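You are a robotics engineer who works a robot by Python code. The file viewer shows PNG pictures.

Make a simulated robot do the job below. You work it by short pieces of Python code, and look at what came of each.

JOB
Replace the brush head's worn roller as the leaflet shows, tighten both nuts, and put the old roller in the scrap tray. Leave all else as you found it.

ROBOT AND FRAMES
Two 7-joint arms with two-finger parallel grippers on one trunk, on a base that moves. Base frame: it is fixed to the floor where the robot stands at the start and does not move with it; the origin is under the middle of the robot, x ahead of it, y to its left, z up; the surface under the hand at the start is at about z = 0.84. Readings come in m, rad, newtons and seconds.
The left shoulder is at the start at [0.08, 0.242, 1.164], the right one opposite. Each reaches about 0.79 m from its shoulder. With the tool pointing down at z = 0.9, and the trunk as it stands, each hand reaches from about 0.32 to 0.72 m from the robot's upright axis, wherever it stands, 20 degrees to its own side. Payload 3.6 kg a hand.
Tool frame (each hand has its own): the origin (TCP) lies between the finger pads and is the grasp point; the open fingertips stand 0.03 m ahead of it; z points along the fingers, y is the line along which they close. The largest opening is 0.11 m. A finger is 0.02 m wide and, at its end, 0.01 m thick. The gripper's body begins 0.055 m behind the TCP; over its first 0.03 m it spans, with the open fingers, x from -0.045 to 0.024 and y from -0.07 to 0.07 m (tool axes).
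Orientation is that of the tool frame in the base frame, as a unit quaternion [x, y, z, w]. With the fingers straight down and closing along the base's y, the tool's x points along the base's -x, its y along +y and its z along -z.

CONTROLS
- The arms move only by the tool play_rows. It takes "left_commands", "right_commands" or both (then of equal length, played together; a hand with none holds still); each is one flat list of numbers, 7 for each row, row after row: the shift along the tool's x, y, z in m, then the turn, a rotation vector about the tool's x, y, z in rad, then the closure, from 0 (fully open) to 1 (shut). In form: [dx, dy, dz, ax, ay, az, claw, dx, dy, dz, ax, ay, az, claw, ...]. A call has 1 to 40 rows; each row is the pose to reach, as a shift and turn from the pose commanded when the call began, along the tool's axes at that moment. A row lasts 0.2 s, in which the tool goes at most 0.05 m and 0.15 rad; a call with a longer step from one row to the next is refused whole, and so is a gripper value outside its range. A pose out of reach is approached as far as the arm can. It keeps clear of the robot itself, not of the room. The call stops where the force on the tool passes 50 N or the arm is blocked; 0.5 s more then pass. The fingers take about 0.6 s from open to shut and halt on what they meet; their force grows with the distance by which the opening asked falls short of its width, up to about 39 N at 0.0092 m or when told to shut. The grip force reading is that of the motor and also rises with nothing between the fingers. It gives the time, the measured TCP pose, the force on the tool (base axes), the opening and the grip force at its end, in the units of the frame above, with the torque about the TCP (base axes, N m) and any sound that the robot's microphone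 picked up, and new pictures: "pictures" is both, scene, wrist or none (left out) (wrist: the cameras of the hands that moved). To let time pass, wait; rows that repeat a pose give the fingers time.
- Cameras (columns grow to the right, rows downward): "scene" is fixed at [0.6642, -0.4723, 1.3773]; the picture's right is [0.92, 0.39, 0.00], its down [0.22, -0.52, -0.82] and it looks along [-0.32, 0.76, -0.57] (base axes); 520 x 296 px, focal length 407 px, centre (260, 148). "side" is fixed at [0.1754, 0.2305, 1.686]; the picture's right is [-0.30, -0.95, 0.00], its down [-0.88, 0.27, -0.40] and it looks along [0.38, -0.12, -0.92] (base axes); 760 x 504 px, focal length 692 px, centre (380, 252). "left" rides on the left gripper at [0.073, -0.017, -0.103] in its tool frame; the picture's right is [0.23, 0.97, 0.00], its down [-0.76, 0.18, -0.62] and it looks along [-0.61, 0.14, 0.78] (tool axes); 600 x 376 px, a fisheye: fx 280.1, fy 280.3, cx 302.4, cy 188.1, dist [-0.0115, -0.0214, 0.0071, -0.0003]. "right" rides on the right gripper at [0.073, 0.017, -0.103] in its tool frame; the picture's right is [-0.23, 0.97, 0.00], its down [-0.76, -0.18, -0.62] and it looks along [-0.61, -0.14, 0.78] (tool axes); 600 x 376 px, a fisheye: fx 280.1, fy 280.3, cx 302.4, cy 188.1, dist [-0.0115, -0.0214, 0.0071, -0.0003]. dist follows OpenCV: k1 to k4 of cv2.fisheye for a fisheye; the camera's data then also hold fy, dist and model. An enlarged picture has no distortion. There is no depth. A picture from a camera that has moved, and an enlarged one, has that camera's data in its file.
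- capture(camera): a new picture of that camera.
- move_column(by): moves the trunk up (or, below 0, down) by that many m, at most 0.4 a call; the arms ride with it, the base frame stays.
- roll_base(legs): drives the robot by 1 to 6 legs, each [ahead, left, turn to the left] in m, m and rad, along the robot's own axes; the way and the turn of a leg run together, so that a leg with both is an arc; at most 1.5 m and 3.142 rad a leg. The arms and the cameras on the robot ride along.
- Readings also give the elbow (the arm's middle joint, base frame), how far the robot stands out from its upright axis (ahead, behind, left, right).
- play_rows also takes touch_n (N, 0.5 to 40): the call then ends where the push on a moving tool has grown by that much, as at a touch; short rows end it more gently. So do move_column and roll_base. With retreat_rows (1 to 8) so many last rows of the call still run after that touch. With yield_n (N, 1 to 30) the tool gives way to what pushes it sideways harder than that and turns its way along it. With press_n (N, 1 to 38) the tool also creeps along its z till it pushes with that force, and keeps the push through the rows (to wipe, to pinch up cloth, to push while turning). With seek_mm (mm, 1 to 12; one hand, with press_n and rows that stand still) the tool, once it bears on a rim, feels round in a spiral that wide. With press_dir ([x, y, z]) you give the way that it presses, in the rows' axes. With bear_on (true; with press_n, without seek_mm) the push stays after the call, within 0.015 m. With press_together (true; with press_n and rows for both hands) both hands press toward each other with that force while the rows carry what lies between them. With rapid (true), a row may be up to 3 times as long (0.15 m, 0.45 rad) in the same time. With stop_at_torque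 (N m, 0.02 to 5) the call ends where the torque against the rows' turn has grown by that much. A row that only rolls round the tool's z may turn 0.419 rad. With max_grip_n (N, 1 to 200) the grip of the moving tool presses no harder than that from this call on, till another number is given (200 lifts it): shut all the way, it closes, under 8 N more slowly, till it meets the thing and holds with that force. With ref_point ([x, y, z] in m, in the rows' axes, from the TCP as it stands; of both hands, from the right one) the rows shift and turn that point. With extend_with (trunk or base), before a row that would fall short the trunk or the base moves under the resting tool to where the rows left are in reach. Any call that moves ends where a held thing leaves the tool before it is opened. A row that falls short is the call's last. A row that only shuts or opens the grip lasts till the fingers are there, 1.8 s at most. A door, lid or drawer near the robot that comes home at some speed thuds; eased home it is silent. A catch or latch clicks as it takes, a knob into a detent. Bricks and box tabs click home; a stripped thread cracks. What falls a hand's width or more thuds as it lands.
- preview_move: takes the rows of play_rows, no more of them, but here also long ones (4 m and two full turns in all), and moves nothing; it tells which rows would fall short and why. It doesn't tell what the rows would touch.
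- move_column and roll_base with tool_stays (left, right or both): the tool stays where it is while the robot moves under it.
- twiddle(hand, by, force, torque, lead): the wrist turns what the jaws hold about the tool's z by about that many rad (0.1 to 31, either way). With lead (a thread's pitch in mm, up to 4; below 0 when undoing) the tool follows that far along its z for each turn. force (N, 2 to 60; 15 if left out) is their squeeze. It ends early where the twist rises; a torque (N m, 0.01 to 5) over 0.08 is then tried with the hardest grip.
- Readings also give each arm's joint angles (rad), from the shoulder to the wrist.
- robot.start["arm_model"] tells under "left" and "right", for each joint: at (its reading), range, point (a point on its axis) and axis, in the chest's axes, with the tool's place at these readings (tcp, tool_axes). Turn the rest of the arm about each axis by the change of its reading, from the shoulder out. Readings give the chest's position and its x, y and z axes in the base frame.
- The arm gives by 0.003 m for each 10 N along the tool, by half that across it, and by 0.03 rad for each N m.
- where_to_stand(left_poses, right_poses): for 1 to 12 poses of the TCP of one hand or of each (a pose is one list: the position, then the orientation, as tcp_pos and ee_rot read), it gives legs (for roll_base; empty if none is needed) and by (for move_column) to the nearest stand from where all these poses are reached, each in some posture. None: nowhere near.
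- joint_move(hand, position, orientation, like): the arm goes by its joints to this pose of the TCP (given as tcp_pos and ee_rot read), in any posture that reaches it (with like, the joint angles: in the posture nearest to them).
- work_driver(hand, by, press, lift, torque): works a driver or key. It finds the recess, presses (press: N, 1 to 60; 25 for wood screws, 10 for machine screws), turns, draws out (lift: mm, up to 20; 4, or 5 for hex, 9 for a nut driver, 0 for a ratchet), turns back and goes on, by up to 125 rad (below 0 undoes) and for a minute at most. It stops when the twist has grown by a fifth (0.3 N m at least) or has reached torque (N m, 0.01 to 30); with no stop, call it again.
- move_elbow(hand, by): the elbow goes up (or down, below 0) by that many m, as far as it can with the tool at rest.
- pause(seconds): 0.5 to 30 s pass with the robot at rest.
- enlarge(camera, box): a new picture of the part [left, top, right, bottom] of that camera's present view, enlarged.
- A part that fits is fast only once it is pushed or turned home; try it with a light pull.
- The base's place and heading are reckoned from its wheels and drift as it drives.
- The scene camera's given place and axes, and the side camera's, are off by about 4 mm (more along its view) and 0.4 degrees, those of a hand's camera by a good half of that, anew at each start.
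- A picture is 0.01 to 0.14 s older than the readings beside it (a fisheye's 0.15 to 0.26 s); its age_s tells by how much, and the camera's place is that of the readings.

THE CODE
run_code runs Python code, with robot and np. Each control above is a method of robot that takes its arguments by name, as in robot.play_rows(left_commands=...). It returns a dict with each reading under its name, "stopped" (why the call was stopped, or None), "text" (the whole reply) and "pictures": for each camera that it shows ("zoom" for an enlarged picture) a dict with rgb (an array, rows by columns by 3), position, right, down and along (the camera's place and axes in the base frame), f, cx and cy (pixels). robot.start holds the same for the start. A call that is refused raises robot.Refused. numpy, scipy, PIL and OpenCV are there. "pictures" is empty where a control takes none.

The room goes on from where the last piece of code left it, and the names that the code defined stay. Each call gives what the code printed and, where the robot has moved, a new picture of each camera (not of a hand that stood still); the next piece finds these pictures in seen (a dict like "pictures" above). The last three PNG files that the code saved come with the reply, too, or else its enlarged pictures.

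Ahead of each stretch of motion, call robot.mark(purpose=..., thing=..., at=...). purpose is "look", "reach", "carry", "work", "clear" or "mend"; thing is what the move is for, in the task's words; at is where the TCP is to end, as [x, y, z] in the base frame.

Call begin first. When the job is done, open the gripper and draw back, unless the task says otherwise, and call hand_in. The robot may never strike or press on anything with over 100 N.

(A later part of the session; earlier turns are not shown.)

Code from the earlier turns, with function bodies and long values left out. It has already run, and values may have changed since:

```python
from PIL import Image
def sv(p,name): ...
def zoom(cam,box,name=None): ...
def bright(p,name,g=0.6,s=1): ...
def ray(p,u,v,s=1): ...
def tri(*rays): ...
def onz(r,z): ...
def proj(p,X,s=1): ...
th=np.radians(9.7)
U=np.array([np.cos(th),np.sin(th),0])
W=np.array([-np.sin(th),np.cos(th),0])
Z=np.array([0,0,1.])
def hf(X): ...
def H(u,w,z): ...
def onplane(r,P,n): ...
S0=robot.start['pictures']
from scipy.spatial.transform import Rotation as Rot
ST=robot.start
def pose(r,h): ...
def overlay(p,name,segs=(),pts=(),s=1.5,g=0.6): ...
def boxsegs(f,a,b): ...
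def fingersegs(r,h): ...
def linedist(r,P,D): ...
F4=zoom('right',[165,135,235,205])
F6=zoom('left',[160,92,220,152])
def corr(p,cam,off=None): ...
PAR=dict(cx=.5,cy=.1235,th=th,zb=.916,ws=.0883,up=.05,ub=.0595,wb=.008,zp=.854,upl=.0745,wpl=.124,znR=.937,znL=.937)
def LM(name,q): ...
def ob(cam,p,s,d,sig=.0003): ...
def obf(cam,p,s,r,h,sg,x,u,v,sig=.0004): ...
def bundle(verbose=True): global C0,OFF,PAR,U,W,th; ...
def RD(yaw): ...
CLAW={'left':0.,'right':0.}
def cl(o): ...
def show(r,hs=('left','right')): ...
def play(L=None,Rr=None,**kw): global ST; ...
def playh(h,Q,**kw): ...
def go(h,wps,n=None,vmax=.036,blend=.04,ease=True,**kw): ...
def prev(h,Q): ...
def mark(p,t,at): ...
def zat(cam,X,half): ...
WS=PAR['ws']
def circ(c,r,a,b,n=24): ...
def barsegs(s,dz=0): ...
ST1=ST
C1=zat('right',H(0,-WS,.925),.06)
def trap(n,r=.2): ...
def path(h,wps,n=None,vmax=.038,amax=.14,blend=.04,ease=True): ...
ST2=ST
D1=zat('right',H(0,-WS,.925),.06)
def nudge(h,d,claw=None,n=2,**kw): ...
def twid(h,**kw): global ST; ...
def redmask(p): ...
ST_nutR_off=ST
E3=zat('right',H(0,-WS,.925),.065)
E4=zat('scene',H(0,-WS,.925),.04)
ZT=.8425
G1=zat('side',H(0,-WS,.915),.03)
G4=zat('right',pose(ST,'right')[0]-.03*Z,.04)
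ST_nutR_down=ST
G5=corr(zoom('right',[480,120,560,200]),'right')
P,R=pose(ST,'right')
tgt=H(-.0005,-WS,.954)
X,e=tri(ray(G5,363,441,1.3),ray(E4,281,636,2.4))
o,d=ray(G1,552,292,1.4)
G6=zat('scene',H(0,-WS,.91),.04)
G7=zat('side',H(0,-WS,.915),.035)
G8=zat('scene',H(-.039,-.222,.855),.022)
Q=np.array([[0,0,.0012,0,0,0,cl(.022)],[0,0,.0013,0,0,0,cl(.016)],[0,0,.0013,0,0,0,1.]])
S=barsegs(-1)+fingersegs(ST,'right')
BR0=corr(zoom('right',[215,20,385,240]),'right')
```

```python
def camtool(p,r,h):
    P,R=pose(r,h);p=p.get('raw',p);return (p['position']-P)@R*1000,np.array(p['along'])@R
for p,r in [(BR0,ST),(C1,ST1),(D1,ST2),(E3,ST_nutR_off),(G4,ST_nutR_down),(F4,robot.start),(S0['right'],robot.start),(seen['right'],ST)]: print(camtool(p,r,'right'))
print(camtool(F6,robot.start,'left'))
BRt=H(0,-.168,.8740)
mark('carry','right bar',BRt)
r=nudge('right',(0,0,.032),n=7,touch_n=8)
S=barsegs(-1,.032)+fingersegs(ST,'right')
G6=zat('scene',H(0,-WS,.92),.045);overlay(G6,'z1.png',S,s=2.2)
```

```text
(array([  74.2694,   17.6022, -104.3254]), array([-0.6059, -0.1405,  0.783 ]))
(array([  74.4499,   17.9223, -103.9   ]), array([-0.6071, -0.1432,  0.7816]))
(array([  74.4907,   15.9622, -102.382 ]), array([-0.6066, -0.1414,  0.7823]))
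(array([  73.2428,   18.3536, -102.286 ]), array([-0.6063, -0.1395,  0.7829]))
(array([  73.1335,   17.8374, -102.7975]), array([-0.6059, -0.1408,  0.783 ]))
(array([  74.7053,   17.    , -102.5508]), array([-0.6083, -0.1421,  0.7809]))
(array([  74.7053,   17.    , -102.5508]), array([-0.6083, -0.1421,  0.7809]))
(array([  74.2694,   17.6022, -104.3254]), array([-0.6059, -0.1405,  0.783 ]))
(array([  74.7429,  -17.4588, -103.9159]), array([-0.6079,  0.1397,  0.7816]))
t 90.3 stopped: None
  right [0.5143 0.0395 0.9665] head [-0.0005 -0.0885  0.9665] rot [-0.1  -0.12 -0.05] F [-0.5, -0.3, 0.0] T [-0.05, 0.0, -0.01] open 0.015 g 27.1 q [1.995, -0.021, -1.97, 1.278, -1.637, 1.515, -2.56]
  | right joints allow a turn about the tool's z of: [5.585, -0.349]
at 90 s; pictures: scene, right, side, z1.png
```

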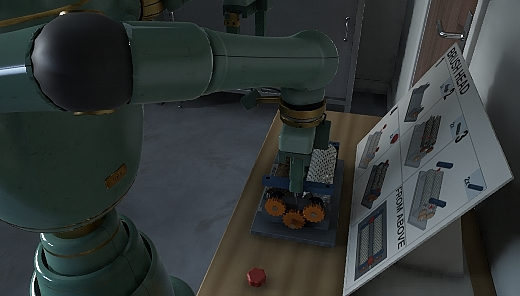

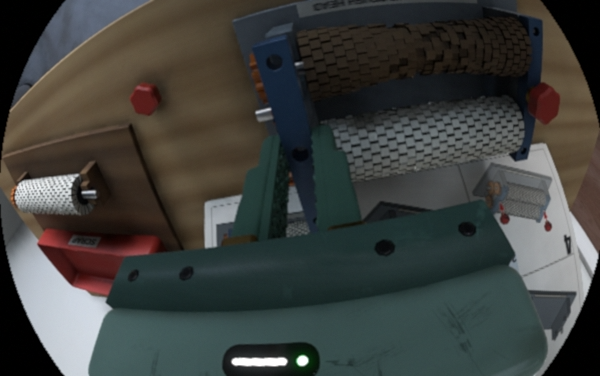

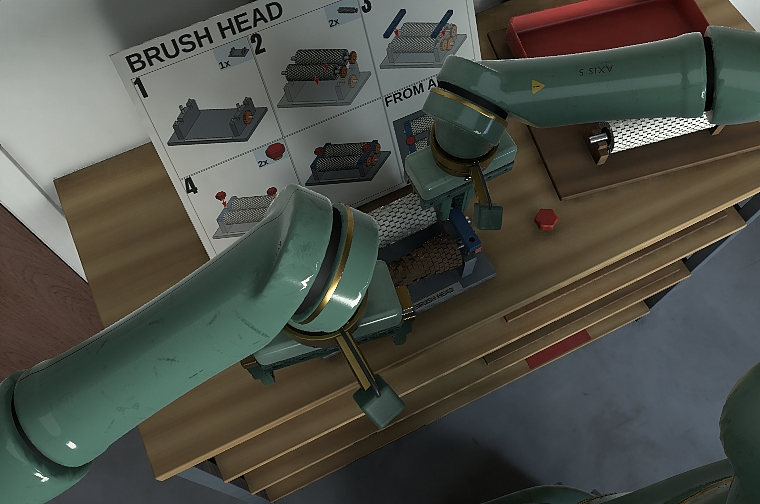

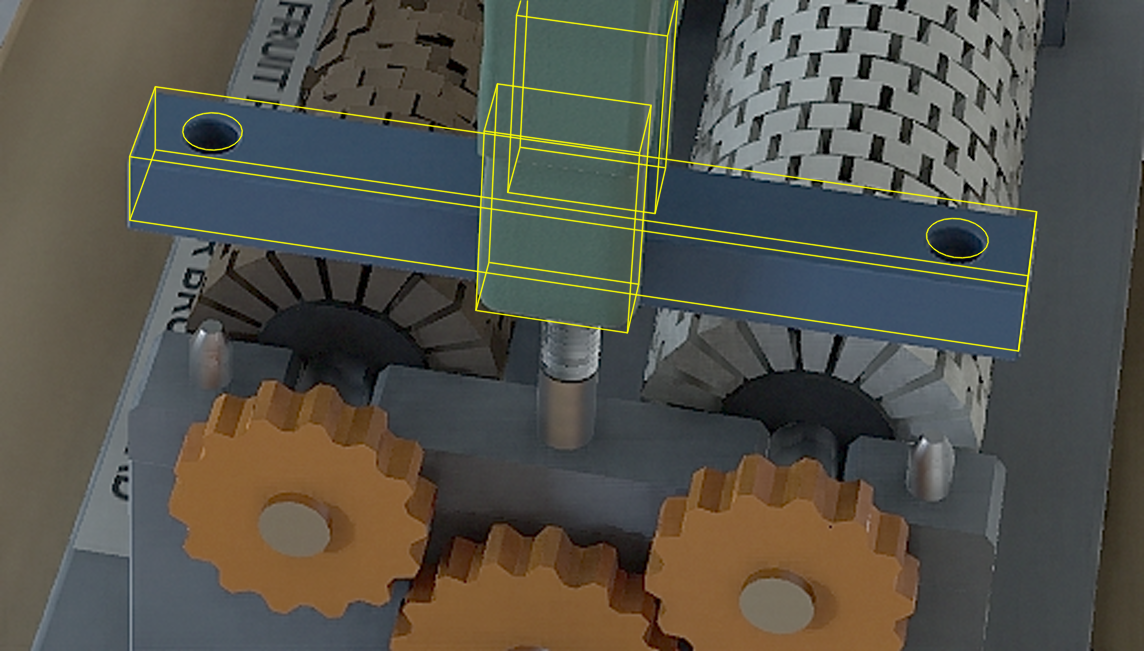

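```python
G_barR_up=G6
P,R=pose(ST,'right')
r=go('right',[(H(0,-.10,.975),None,None),(H(0,-.168,.972),None,None),(H(0,-.168,.879),None,None)],vmax=.025,blend=.025)
r=nudge('right',(0,0,-.009),n=7,touch_n=2.5)
```

```text
t 92.9 stopped: None
  right [ 0.5294 -0.0387  0.877 ] head [ 0.0013 -0.1681  0.877 ] rot [-0.1  -0.12 -0.05] F [-0.3, 0.6, -0.5] T [0.02, 0.01, 0.01] open 0.015 g 27.0 q [1.854, 0.162, -2.061, 1.382, -1.731, 1.337, -2.541]
  | right joints allow a turn about the tool's z of: [5.934, -0.349]
t 94.6 stopped: stopped in row 6 (right hand): the force on the tool changed by as much as was asked; the commanded pose now lies on the row's line, as far along as the tool got
  right [ 0.5265 -0.0388  0.8733] head [-0.0016 -0.1677  0.8733] rot [-0.1  -0.12 -0.05] F [0.6, -0.2, -0.5] T [0.01, -0.02, -0.03] open 0.015 g 27.4 q [1.843, 0.159, -2.065, 1.377, -1.737, 1.33, -2.538]
  | right joints allow a turn about the tool's z of: [5.934, -0.349]
  | stopped in row 6 (right hand): the force on the tool changed by as much as was asked; the commanded pose now lies on the row's line, as far along as the tool got
at 95 s; pictures: scene, right, side
```

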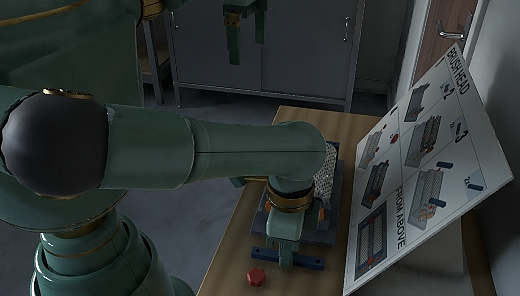

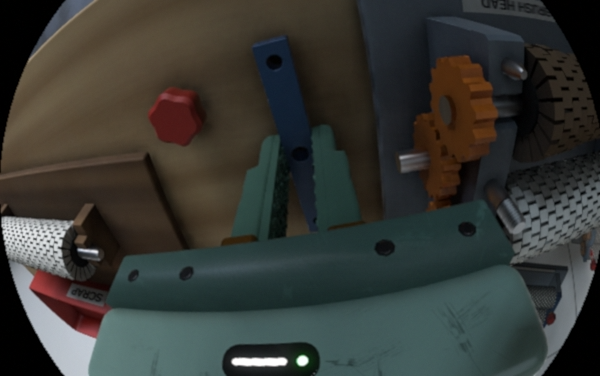

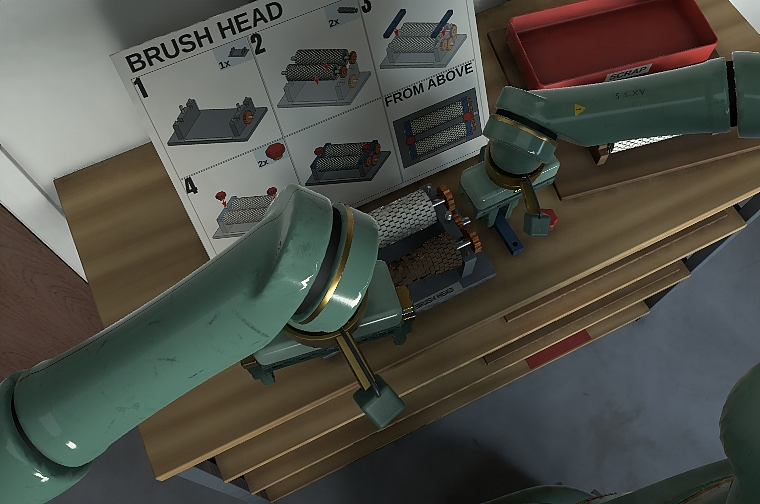

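```python
ST_barR_down=ST
GW=corr(zoom('right',[400,20,560,230]),'right')
GS=corr(zoom('right',[20,170,150,300]),'right')
P,R=pose(ST,'right')
WAIT=np.array([.45,-.04,1.01])
mark('clear','right bar',WAIT)
playh('right',np.array([[0,0,0,0,0,0,cl(.020)],[0,0,0,0,0,0,cl(.028)]]))
go('right',[(P+.09*Z,None,None),(WAIT,None,cl(.04))],vmax=.03)
tgt=H(0,WS,.972)
Q=path('left',[(H(0,WS,1.04),RD(th),cl(.042)),(tgt,None,None)],vmax=.032)
prev('left',Q)
mark('reach','left nut',tgt)
playh('left',Q)
S=barsegs(1)+circ(LM('Lnut',PAR),.0135,U,W)+fingersegs(ST,'left')
C1=zat('left',H(0,WS,.925),.06);overlay(C1,'z1.png',S,s=1.6)
C2=zat('scene',H(0,WS,.935),.05);overlay(C2,'z2.png',S,s=2.2)
C3=zat('side',H(0,WS,.935),.05);overlay(C3,'z3.png',S,s=1.4)
```

```text
t 96.0 stopped: None
  right [ 0.5266 -0.039   0.8731] head [-0.0016 -0.168   0.8731] rot [-0.1  -0.12 -0.05] F [-0.1, 0.8, 0.2] T [-0.04, 0.03, 0.02] open 0.0279 g 0.1 q [1.843, 0.159, -2.065, 1.375, -1.735, 1.33, -2.539]
  | left_mean force: [0.19, -0.05, -0.18]
  | right_mean force: [0.07, -0.02, 0.17]
  | right joints allow a turn about the tool's z of: [5.934, -0.349]
t 98.4 stopped: None
  right [ 0.4505 -0.0386  1.0097] head [-0.0765 -0.1548  1.0097] rot [-0.22 -0.13 -0.04] F [-1.4, 0.1, -0.3] T [-0.03, 0.0, -0.03] open 0.0389 g 0.1 q [2.152, 0.291, -1.943, 1.778, -1.658, 1.504, -2.389]
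  | right joints allow a turn about the tool's z of: [5.411, -0.524]
every row is in reach
t 101.2 stopped: None
  left [0.4848 0.2113 0.9733] head [-0.0007  0.0858  0.9733] rot [ 0.34  0.03 -0.04] F [-0.4, -0.5, 0.9] T [-0.01, -0.06, 0.01] open 0.0422 g 0.1 q [1.609, 0.799, -1.396, 1.862, -2.337, 2.068, -2.62]
  | left joints allow a turn about the tool's z of: [0.524, -5.934]
at 101 s; pictures: scene, right, left, side, z1.png, z2.png, z3.png
```

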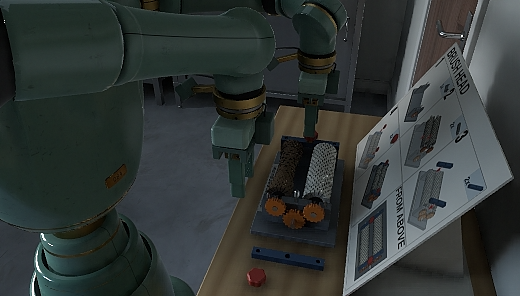

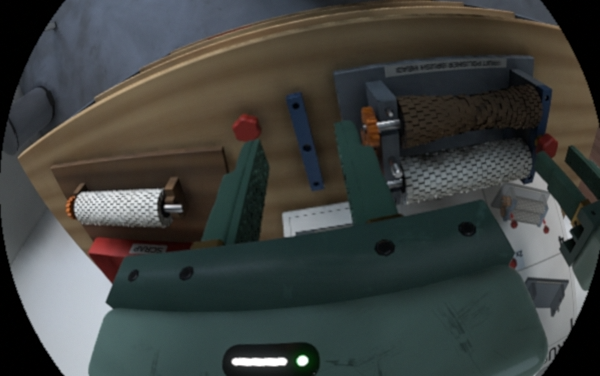

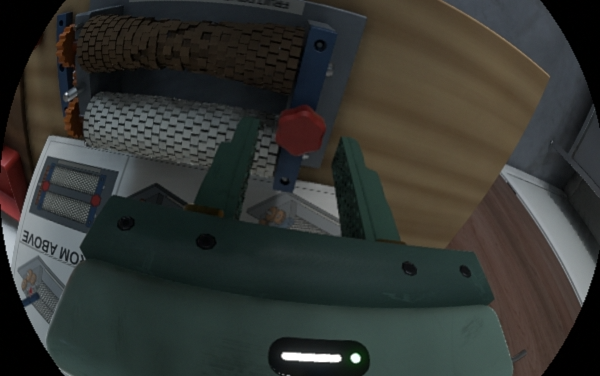

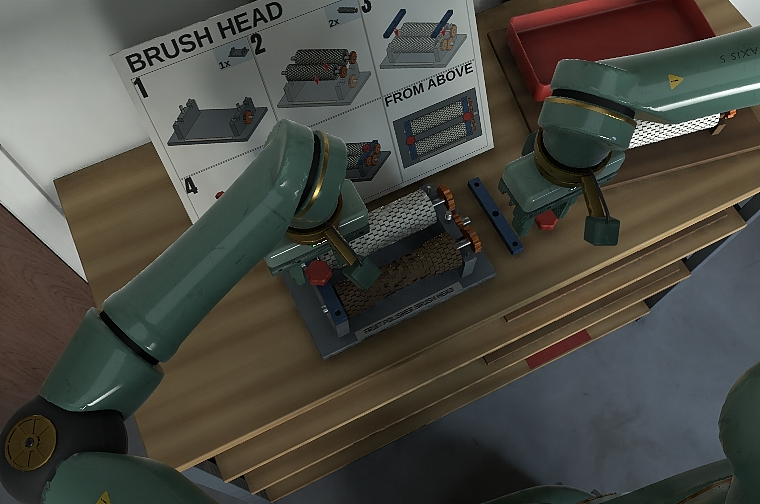

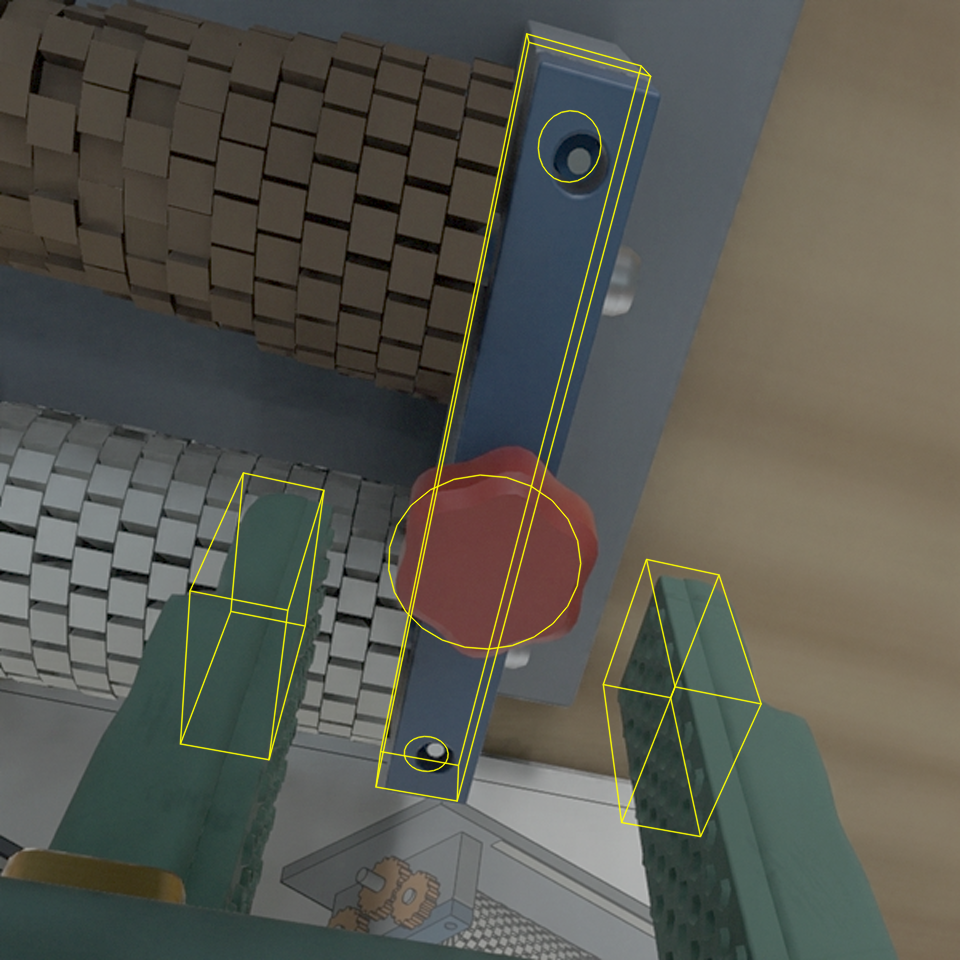

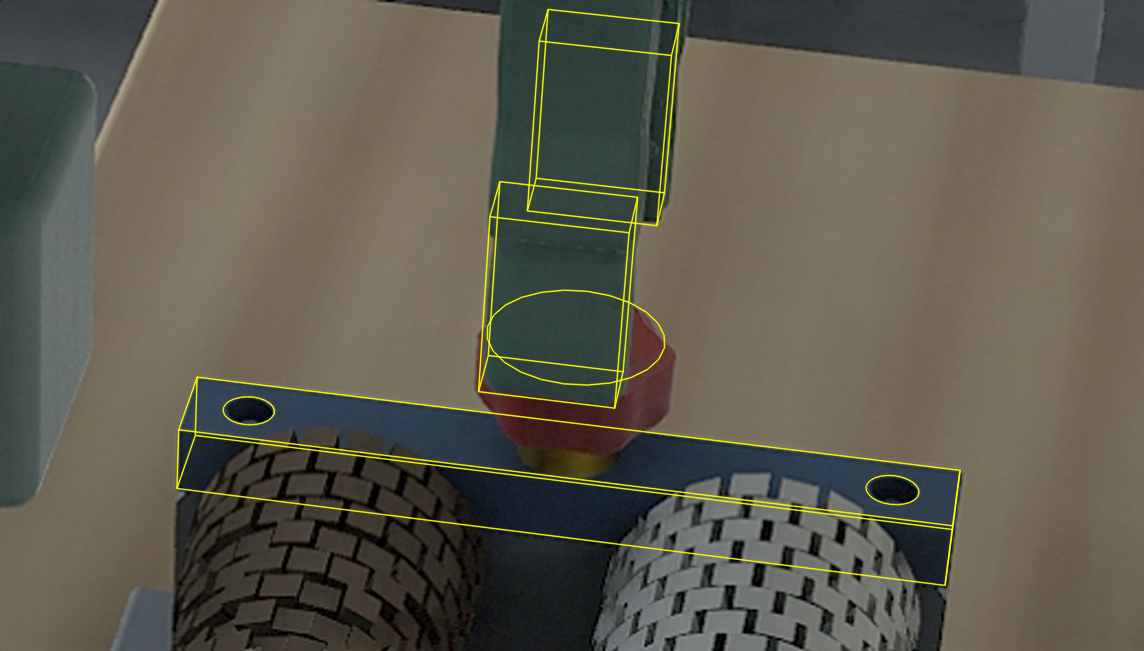

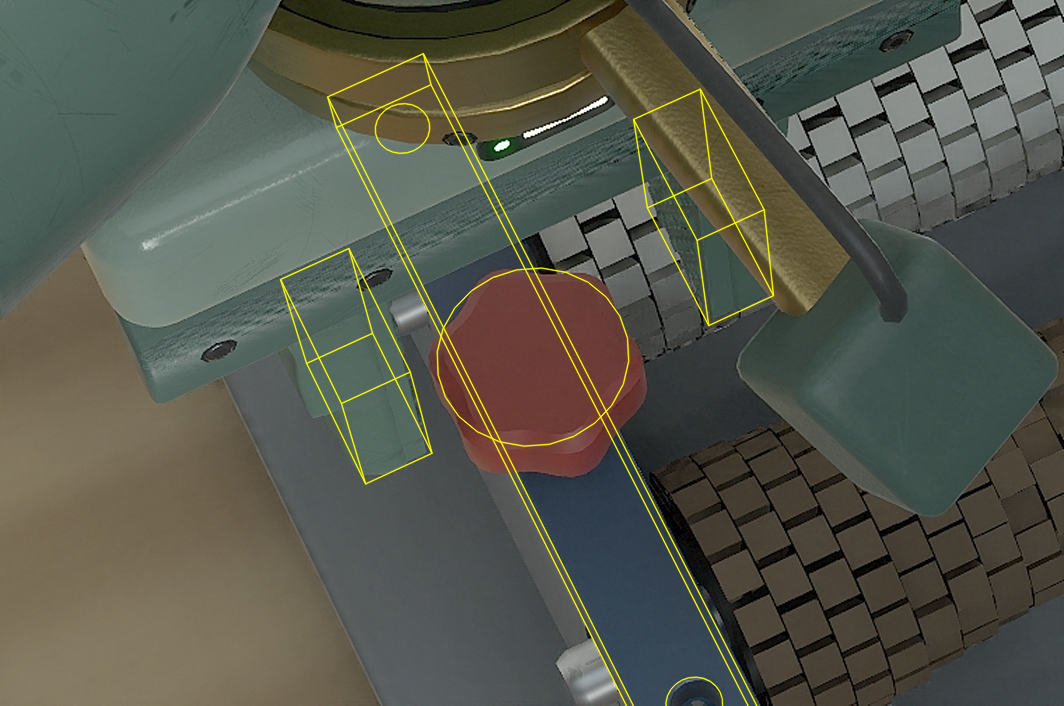

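```python
def step(h,d,claw=None,n=3,R=None,**kw):
    """relative shift d (head axes), optional final orientation R"""
    P,Rc=pose(ST,h);c0=CLAW[h];c=c0 if claw is None else claw
    dv=d[0]*U+d[1]*W+d[2]*Z
    rv=np.zeros(3) if R is None else Rot.from_matrix(Rc.T@R).as_rotvec()
    Q=np.array([np.r_[(dv@Rc)*t,rv*t,c0+(c-c0)*t] for t in np.arange(1,n+1)/n])
    return playh(h,Q,**kw)
mark('reach','left nut',H(0,WS,.9538))
step('left',(.0003,.0012,-.0195),cl(.038),n=3,R=RD(th))
mark('work','left nut',H(0,WS,.963))
r=twid('left',by=-31,force=22,torque=1.0,lead=-1.25)
S=barsegs(1)+circ(LM('Lnut',PAR)+.009*Z,.0135,U,W)+fingersegs(ST,'left')
C1=zat('left',H(0,WS,.925),.06);overlay(C1,'z1.png',S,s=1.4)
C2=zat('scene',H(0,WS,.93),.04);overlay(C2,'z2.png',S,s=2.2)
```

```text
t 102.4 stopped: None
  left [0.484  0.2142 0.9539] head [-0.001   0.0888  0.9539] rot [-0.21 -0.25  0.07] F [0.5, -0.6, 0.8] T [-0.03, -0.01, -0.01] open 0.0389 g 0.0 q [1.56, 0.812, -1.398, 1.869, -2.347, 2.014, -2.599]
  | left joints allow a turn about the tool's z of: [0.524, -5.934]
t 159.4 stopped: it has come off its thread and is still held
  left [0.4855 0.2133 0.9628] head [0.0004 0.0877 0.9628] rot [  0.14  -0.23 -47.13] F [-1.3, 0.0, -0.7] T [-0.01, -0.03, 0.0] open 0.0293 g 22.7 q [1.426, 0.775, -1.19, 1.868, -2.543, 2.232, 2.723]
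  | fingers rolled: -27.402
  | strokes: 9
  | stopped: it has come off its thread and is still held
at 159 s; pictures: scene, left, side, z1.png, z2.png
```

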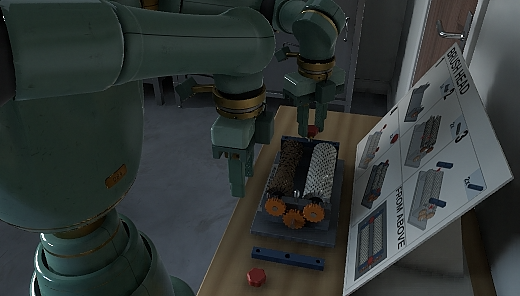

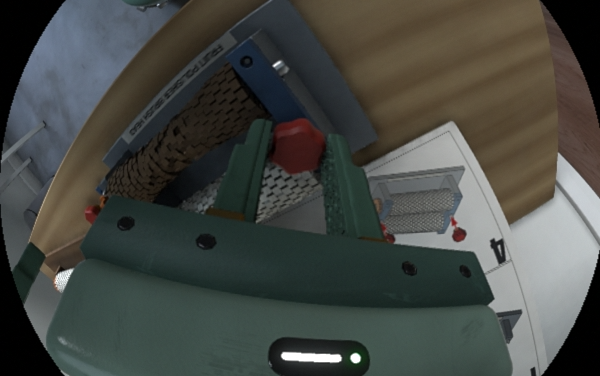

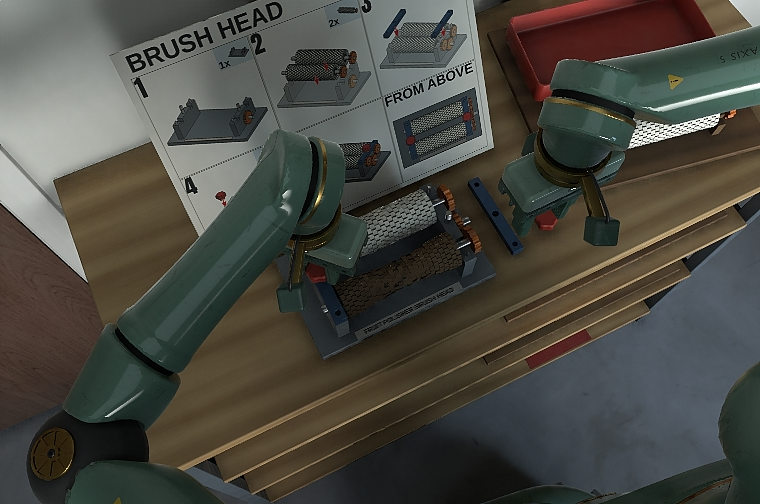

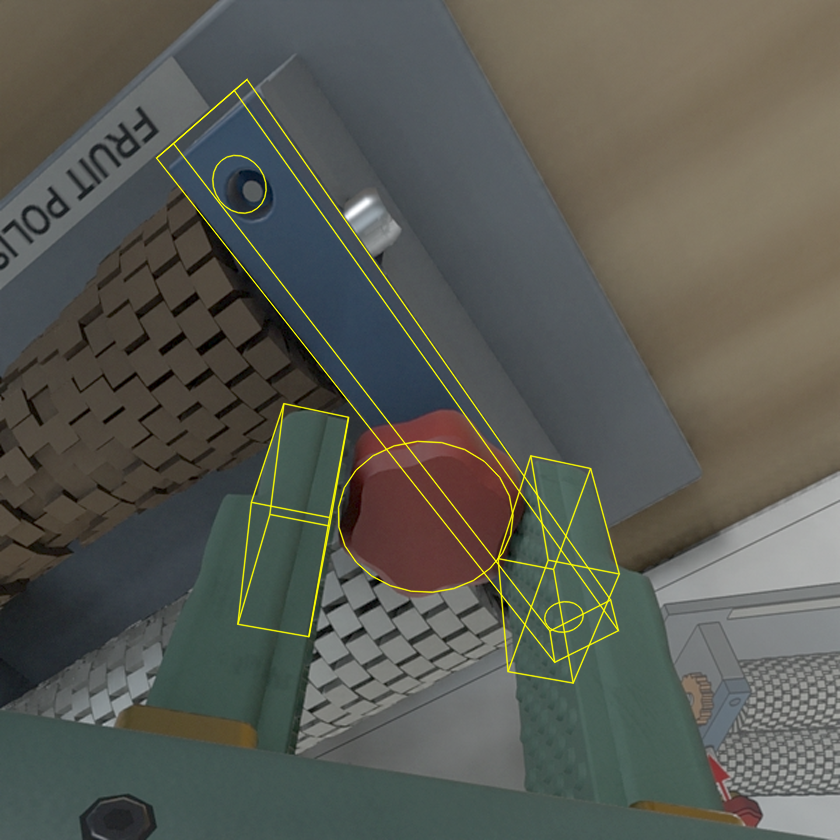

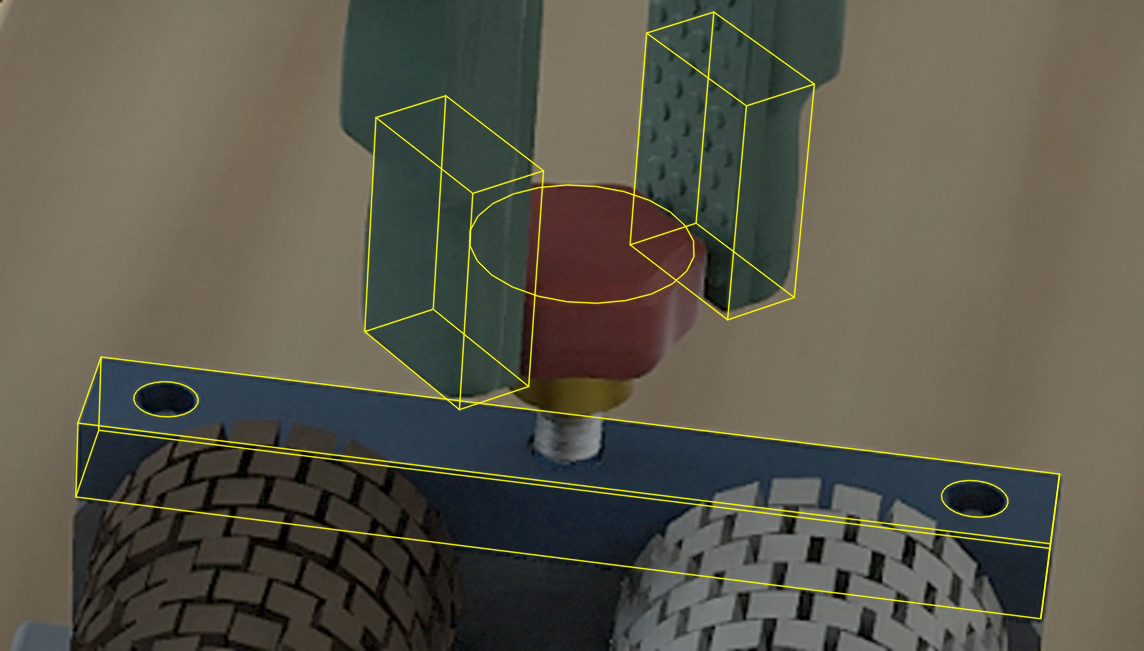

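```python
ST_nutL_off=ST
CLAW['left']=cl(.0238)
P,R=pose(ST,'left')
NL=H(-.01,.185,.880)
def yawed(R,deg): return Rot.from_euler('z',np.radians(deg)).as_matrix()@R
mark('carry','left nut',NL)
Q=path('left',[(P+.025*Z,None,None),(H(-.01,.185,.975),yawed(R,-40),None),(NL+.03*Z,yawed(R,-72.9),None),(NL+.006*Z,None,None)],vmax=.025,blend=.025)
prev('left',Q);playh('left',Q)
r=nudge('left',(0,0,-.011),n=8,touch_n=2.5)
```

```text
every row is in reach
t 162.7 stopped: None
  left [0.4577 0.309  0.8872] head [-0.0109  0.1867  0.8872] rot [  -0.     -0.   -119.63] F [-0.2, 0.1, 0.2] T [0.02, -0.02, 0.01] open 0.0293 g 22.7 q [1.354, 1.072, -1.365, 1.918, -2.36, 1.822, 1.485]
  | left joints allow a turn about the tool's z of: [4.712, -1.92]
t 164.8 stopped: stopped in row 8 (left hand): the force on the tool changed by as much as was asked; the commanded pose now lies on the row's line, as far along as the tool got
  left [0.4583 0.3075 0.8789] head [-0.0106  0.1851  0.8789] rot [  -0.     -0.   -119.63] F [-1.2, -0.3, -0.7] T [-0.02, 0.03, 0.01] open 0.0293 g 23.2 q [1.339, 1.065, -1.367, 1.911, -2.367, 1.805, 1.492]
  | left joints allow a turn about the tool's z of: [4.712, -1.92]
  | stopped in row 8 (left hand): the force on the tool changed by as much as was asked; the commanded pose now lies on the row's line, as far along as the tool got
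at 165 s; pictures: scene, left, side
```

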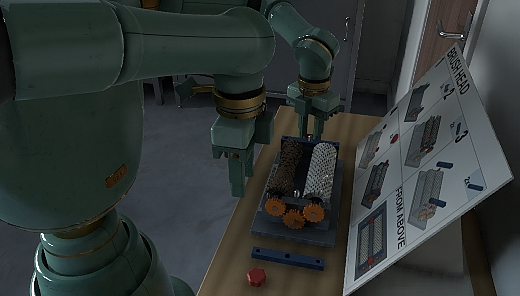

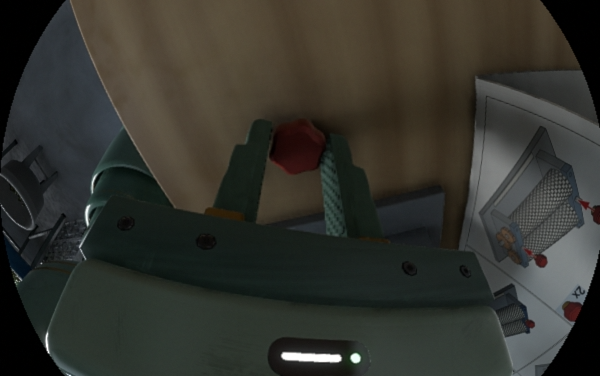

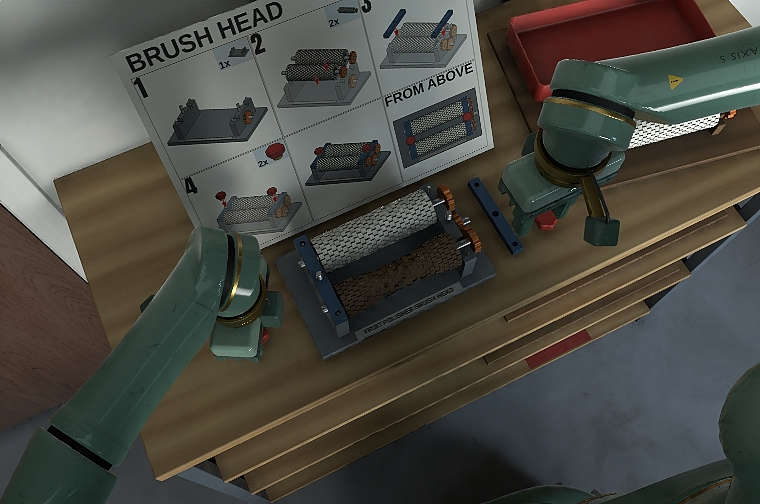

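```python
ST_nutL_down=ST
L4=corr(zoom('side',[170,130,330,265]),'side');a=overlay(L4,None,s=1)
HD0=corr(zoom('side',[275,175,500,365]),'side');b=overlay(HD0,None,barsegs(1),s=1)
Image.fromarray(np.vstack([a,b])).save('z3.png')
P,R=pose(ST,'left')
mark('clear','left nut',P+.03*Z)
playh('left',np.array([[0,0,0,0,0,0,cl(.034)],[0,0,0,0,0,0,cl(.044)]]))
tgt=H(-.0005,WS,.955)
mark('reach','left bar',tgt)
r=go('left',[(P+.035*Z,None,None),(H(-.01,.17,.985),yawed(R,-30),None),(H(-.0005,WS,.99),RD(th+np.pi),cl(.028)),(tgt,None,None)],vmax=.028,blend=.03)
def tilt(h):
    P,R=pose(ST,h);z=R[:,2];y=R[:,1]
    return 'z.U,z.W deg',np.degrees([z@U,z@W]).round(2),'yaw',round(np.degrees(np.arctan2(-y@U,y@W)),2)
print(tilt('left'))
S=barsegs(1)+fingersegs(ST,'left')
G6=zat('left',H(0,WS,.915),.065);overlay(G6,'z1.png',S,s=1.5)
G7=zat('scene',H(0,WS,.92),.04);overlay(G7,'z2.png',S,s=2.2)
```

```text
t 165.5 stopped: None
  left [0.4584 0.3075 0.8786] head [-0.0105  0.1851  0.8786] rot [   0.01   -0.14 -120.2 ] F [-0.4, -0.3, 0.4] T [0.01, 0.01, 0.02] open 0.0437 g 0.0 q [1.337, 1.066, -1.368, 1.911, -2.365, 1.803, 1.484]
  | left_mean force: [-0.04, -0.03, 0.03]
  | right_mean force: [-0.02, -0.17, -0.06]
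  | left joints allow a turn about the tool's z of: [4.712, -1.92]
t 168.7 stopped: None
  left [0.486  0.2147 0.9554] head [0.0011 0.089  0.9554] rot [   0.03   -0.36 -179.35] F [1.2, 0.0, 0.0] T [0.0, 0.0, 0.0] open 0.0289 g 0.0 q [1.63, 0.813, -1.48, 1.859, -2.276, 1.953, 0.583]
  | left joints allow a turn about the tool's z of: [3.665, -2.793]
('z.U,z.W deg', array([-0.02, -0.23]), 'yaw', np.float64(-179.35))
at 169 s; pictures: scene, left, side, z3.png, z1.png, z2.png
```

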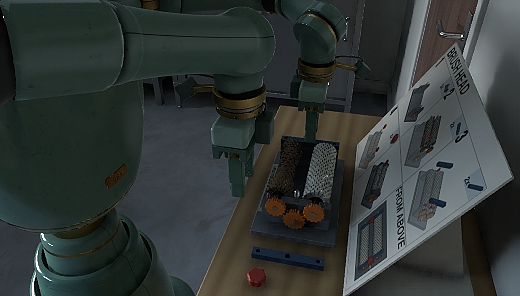

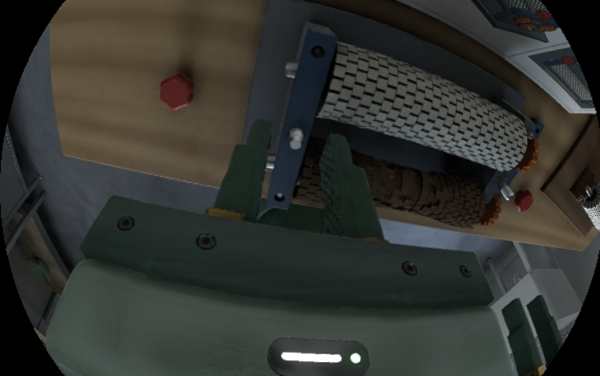

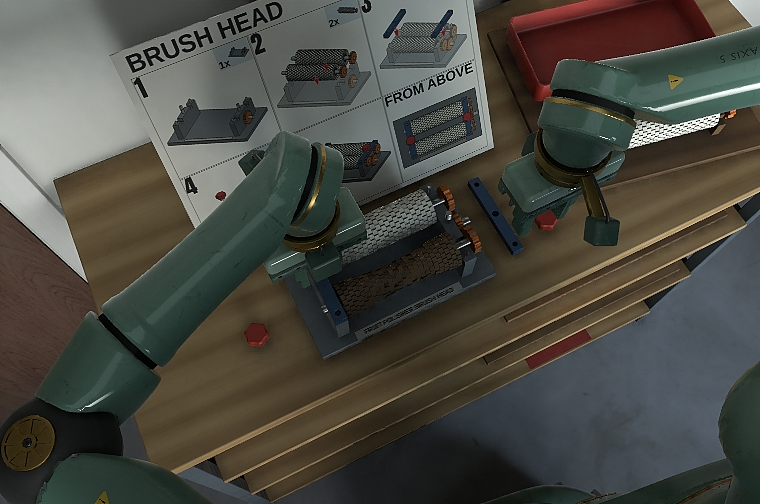

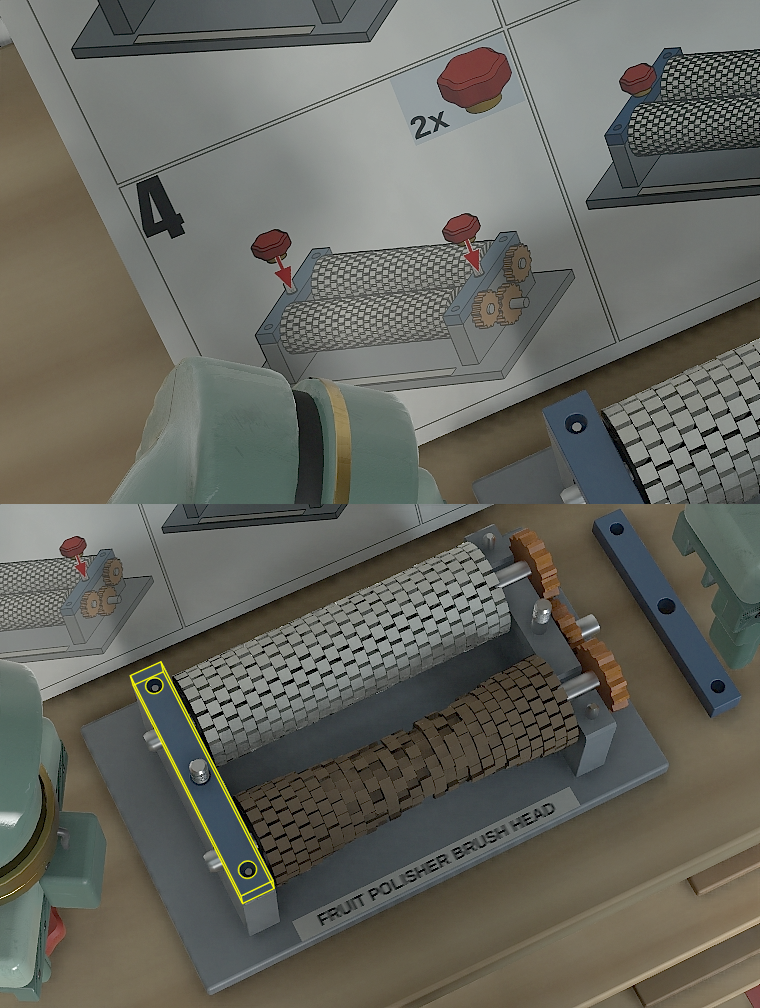

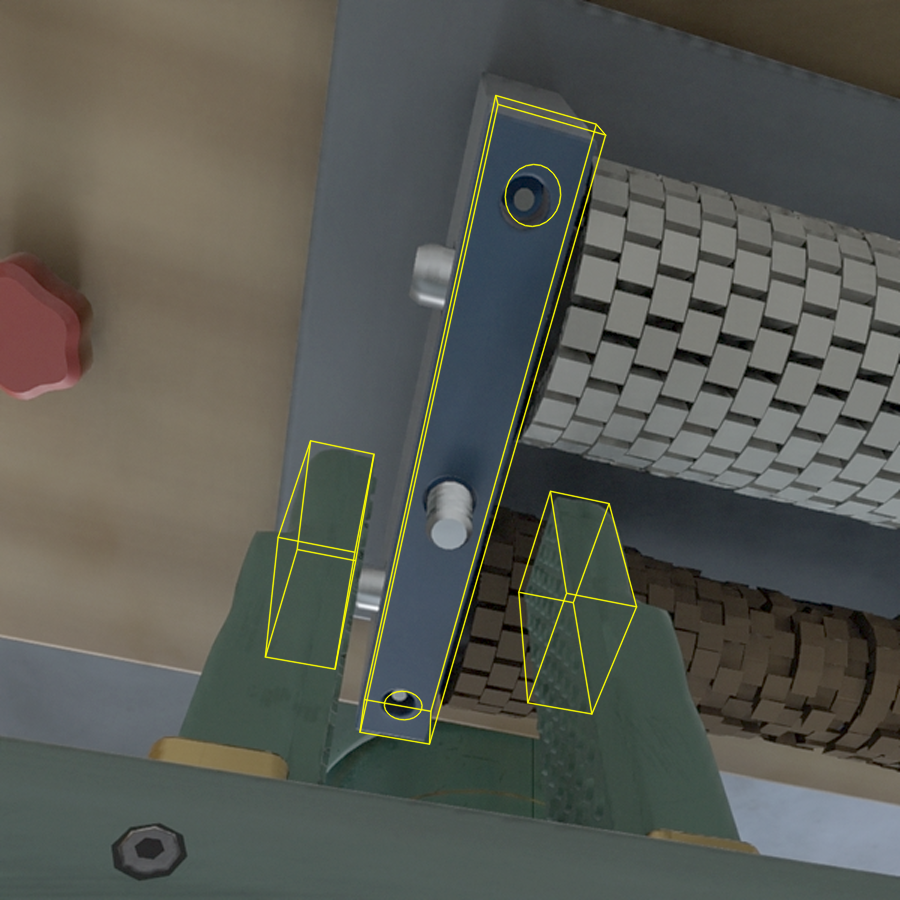

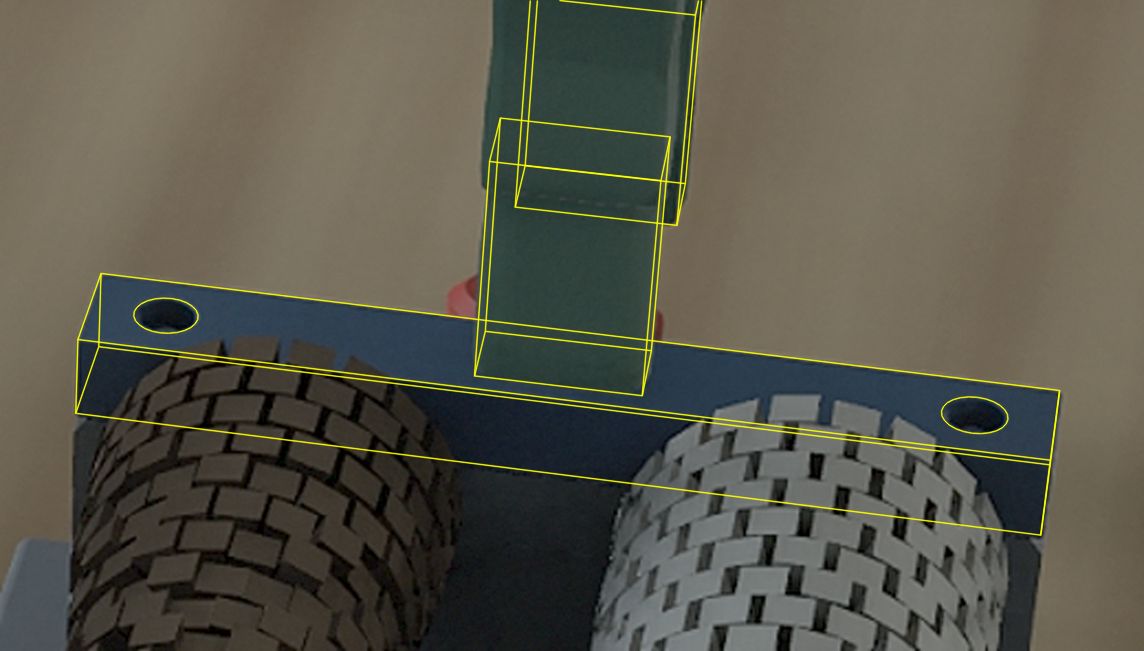

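```python
P,R=pose(ST,'left')
mark('reach','left bar',H(-.0003,WS,.936))
r=step('left',(-.001,-.0007,-.0185),n=5,R=yawed(R,-.3),touch_n=3)
if r['stopped'] is None:
    Q=np.array([[0,0,.001,0,0,0,cl(.022)],[0,0,.001,0,0,0,cl(.016)],[0,0,.001,0,0,0,1.]])
    r=playh('left',Q,max_grip_n=30)
ST_barL_on=ST
print(tilt('left'))
S=barsegs(1)+fingersegs(ST,'left')
BL0=corr(zoom('left',[215,20,385,240]),'left');overlay(BL0,'z1.png',S,s=1.5)
G7=zat('scene',H(0,WS,.92),.04);overlay(G7,'z2.png',S,s=2.2)
```

```text
t 170.1 stopped: None
  left [0.4833 0.214  0.9369] head [-0.0017  0.0887  0.9369] rot [   0.03   -0.36 -179.92] F [1.0, 0.5, 0.0] T [-0.02, -0.02, 0.01] open 0.0289 g 0.0 q [1.59, 0.813, -1.489, 1.859, -2.292, 1.913, 0.593]
  | left joints allow a turn about the tool's z of: [3.665, -2.793]
t 171.2 stopped: None
  left [0.4853 0.2146 0.9363] head [0.0004 0.089  0.9363] rot [  -0.15   -0.37 -179.92] F [-0.7, -1.2, -0.3] T [0.04, 0.03, 0.01] open 0.0153 g 24.5 q [1.588, 0.812, -1.489, 1.854, -2.292, 1.913, 0.592]
  | left_mean force: [0.03, 0.24, 0.0]
  | right_mean force: [-0.08, 0.23, -0.27]
  | left joints allow a turn about the tool's z of: [3.84, -2.793]
('z.U,z.W deg', array([-0.13, -0.22]), 'yaw', np.float64(-179.92))
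at 171 s; pictures: scene, left, side, z1.png, z2.png
```

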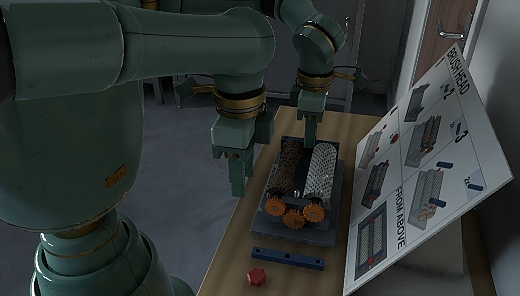

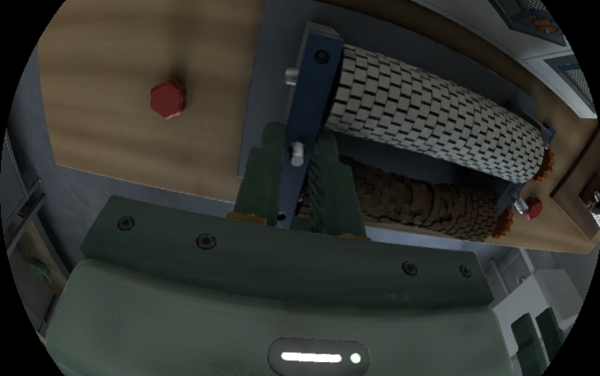

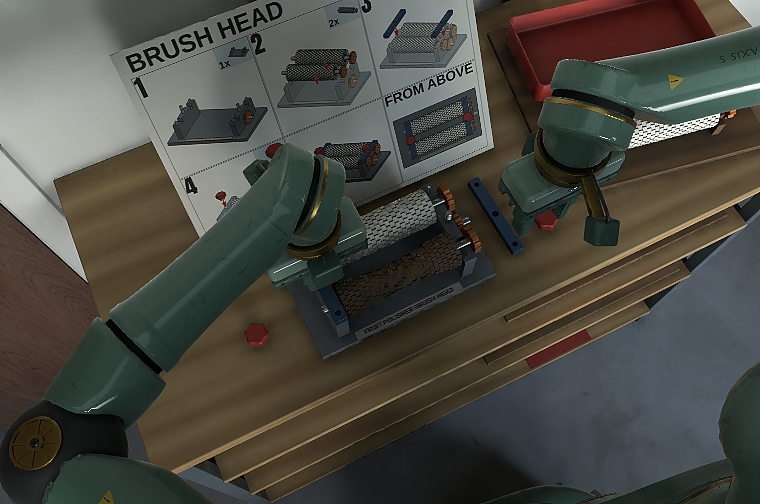

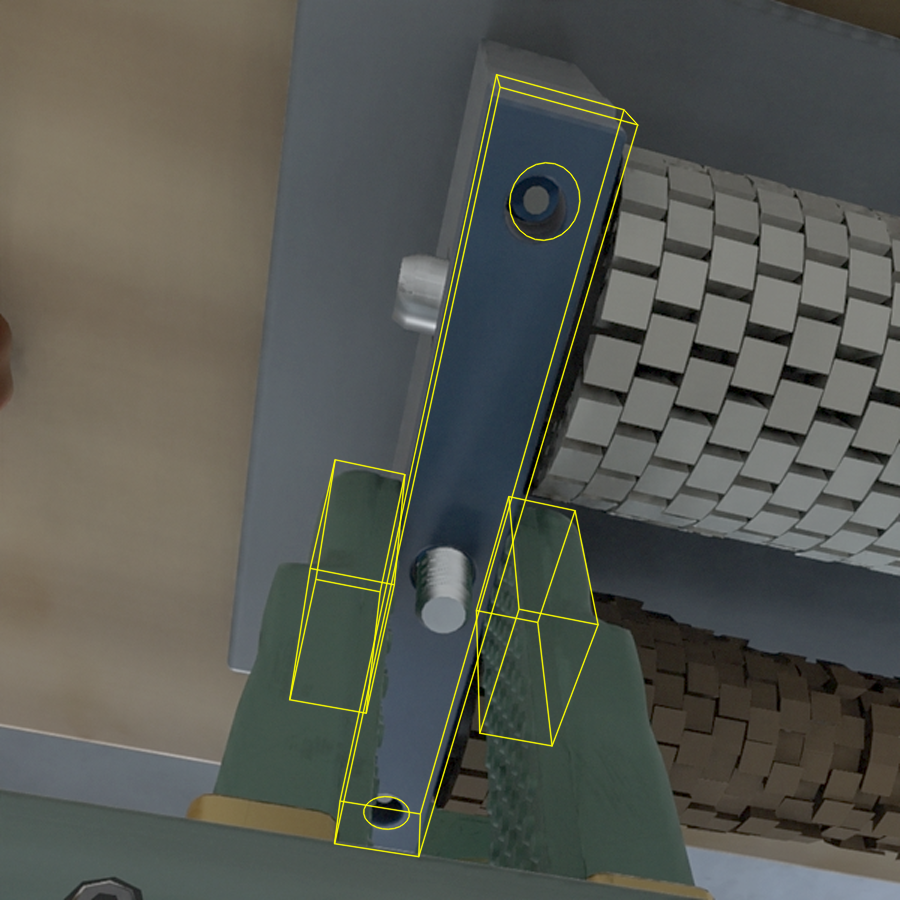

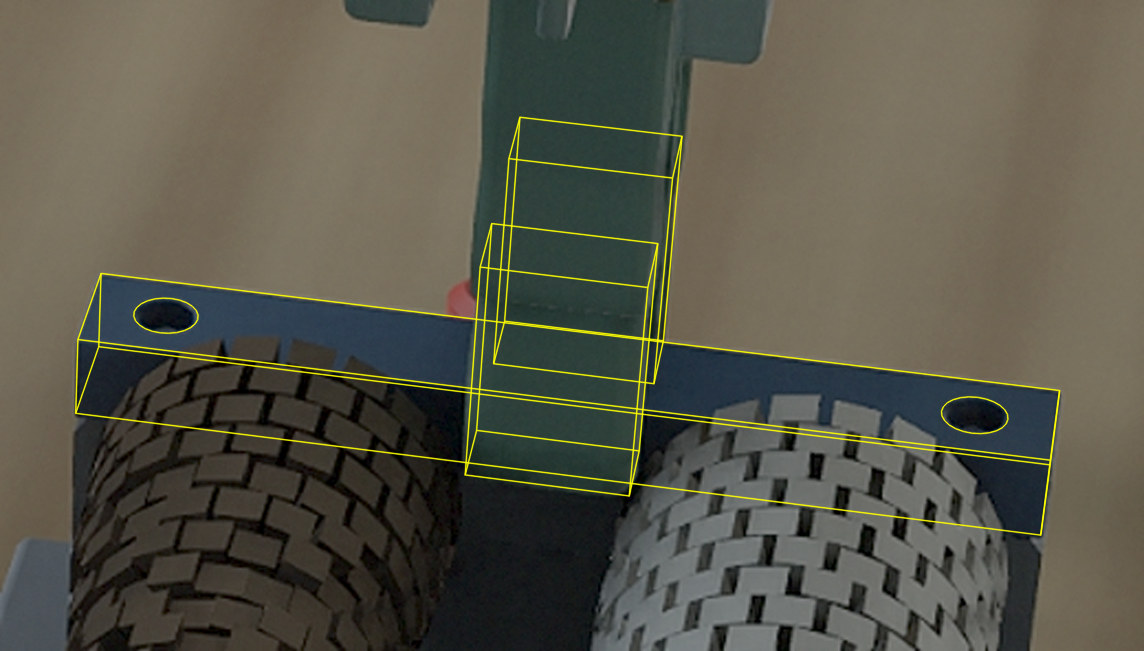

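```python
mark('carry','left bar',H(0,WS+.15,.985))
r=nudge('left',(0,0,.032),n=7,touch_n=8)
G_barL_up=zat('scene',H(0,WS,.92),.045);a=overlay(G_barL_up,None,barsegs(1,.032),s=2)
G_barL_up_side=zat('side',H(-.04,WS,.93),.035);b=overlay(G_barL_up_side,None,barsegs(1,.032),s=1040/760)
Image.fromarray(np.vstack([a,b])).save('z1.png')
ST_barL_up=ST
if r['stopped'] is None:
    P,R=pose(ST,'left')
    go('left',[(P+.02*W+.012*Z,None,None),(P+.15*W+.017*Z,None,None)],vmax=.03)
SP1=corr(zoom('right',[45,150,215,290]),'right');overlay(SP1,'z2.png',s=1.9)
SP2=corr(zoom('side',[490,0,750,170]),'side');overlay(SP2,'z3.png',s=1.6)
```

```text
t 173.1 stopped: None
  left [0.4845 0.2138 0.9676] head [-0.0005  0.0883  0.9676] rot [  -0.33   -0.39 -179.92] F [0.1, 0.0, -0.4] T [-0.03, 0.04, 0.0] open 0.0153 g 24.5 q [1.656, 0.815, -1.478, 1.866, -2.262, 1.977, 0.567]
  | left joints allow a turn about the tool's z of: [3.665, -2.793]
t 175.6 stopped: None
  left [0.4603 0.3613 0.9839] head [0.0004 0.2378 0.9839] rot [  -0.33   -0.39 -179.92] F [1.0, 0.7, -0.2] T [0.01, -0.02, 0.0] open 0.0153 g 24.3 q [1.714, 1.204, -1.497, 1.892, -2.211, 1.983, 0.206]
  | left joints allow a turn about the tool's z of: [3.316, -3.142]
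at 176 s; pictures: scene, left, side, z1.png, z2.png, z3.png
```

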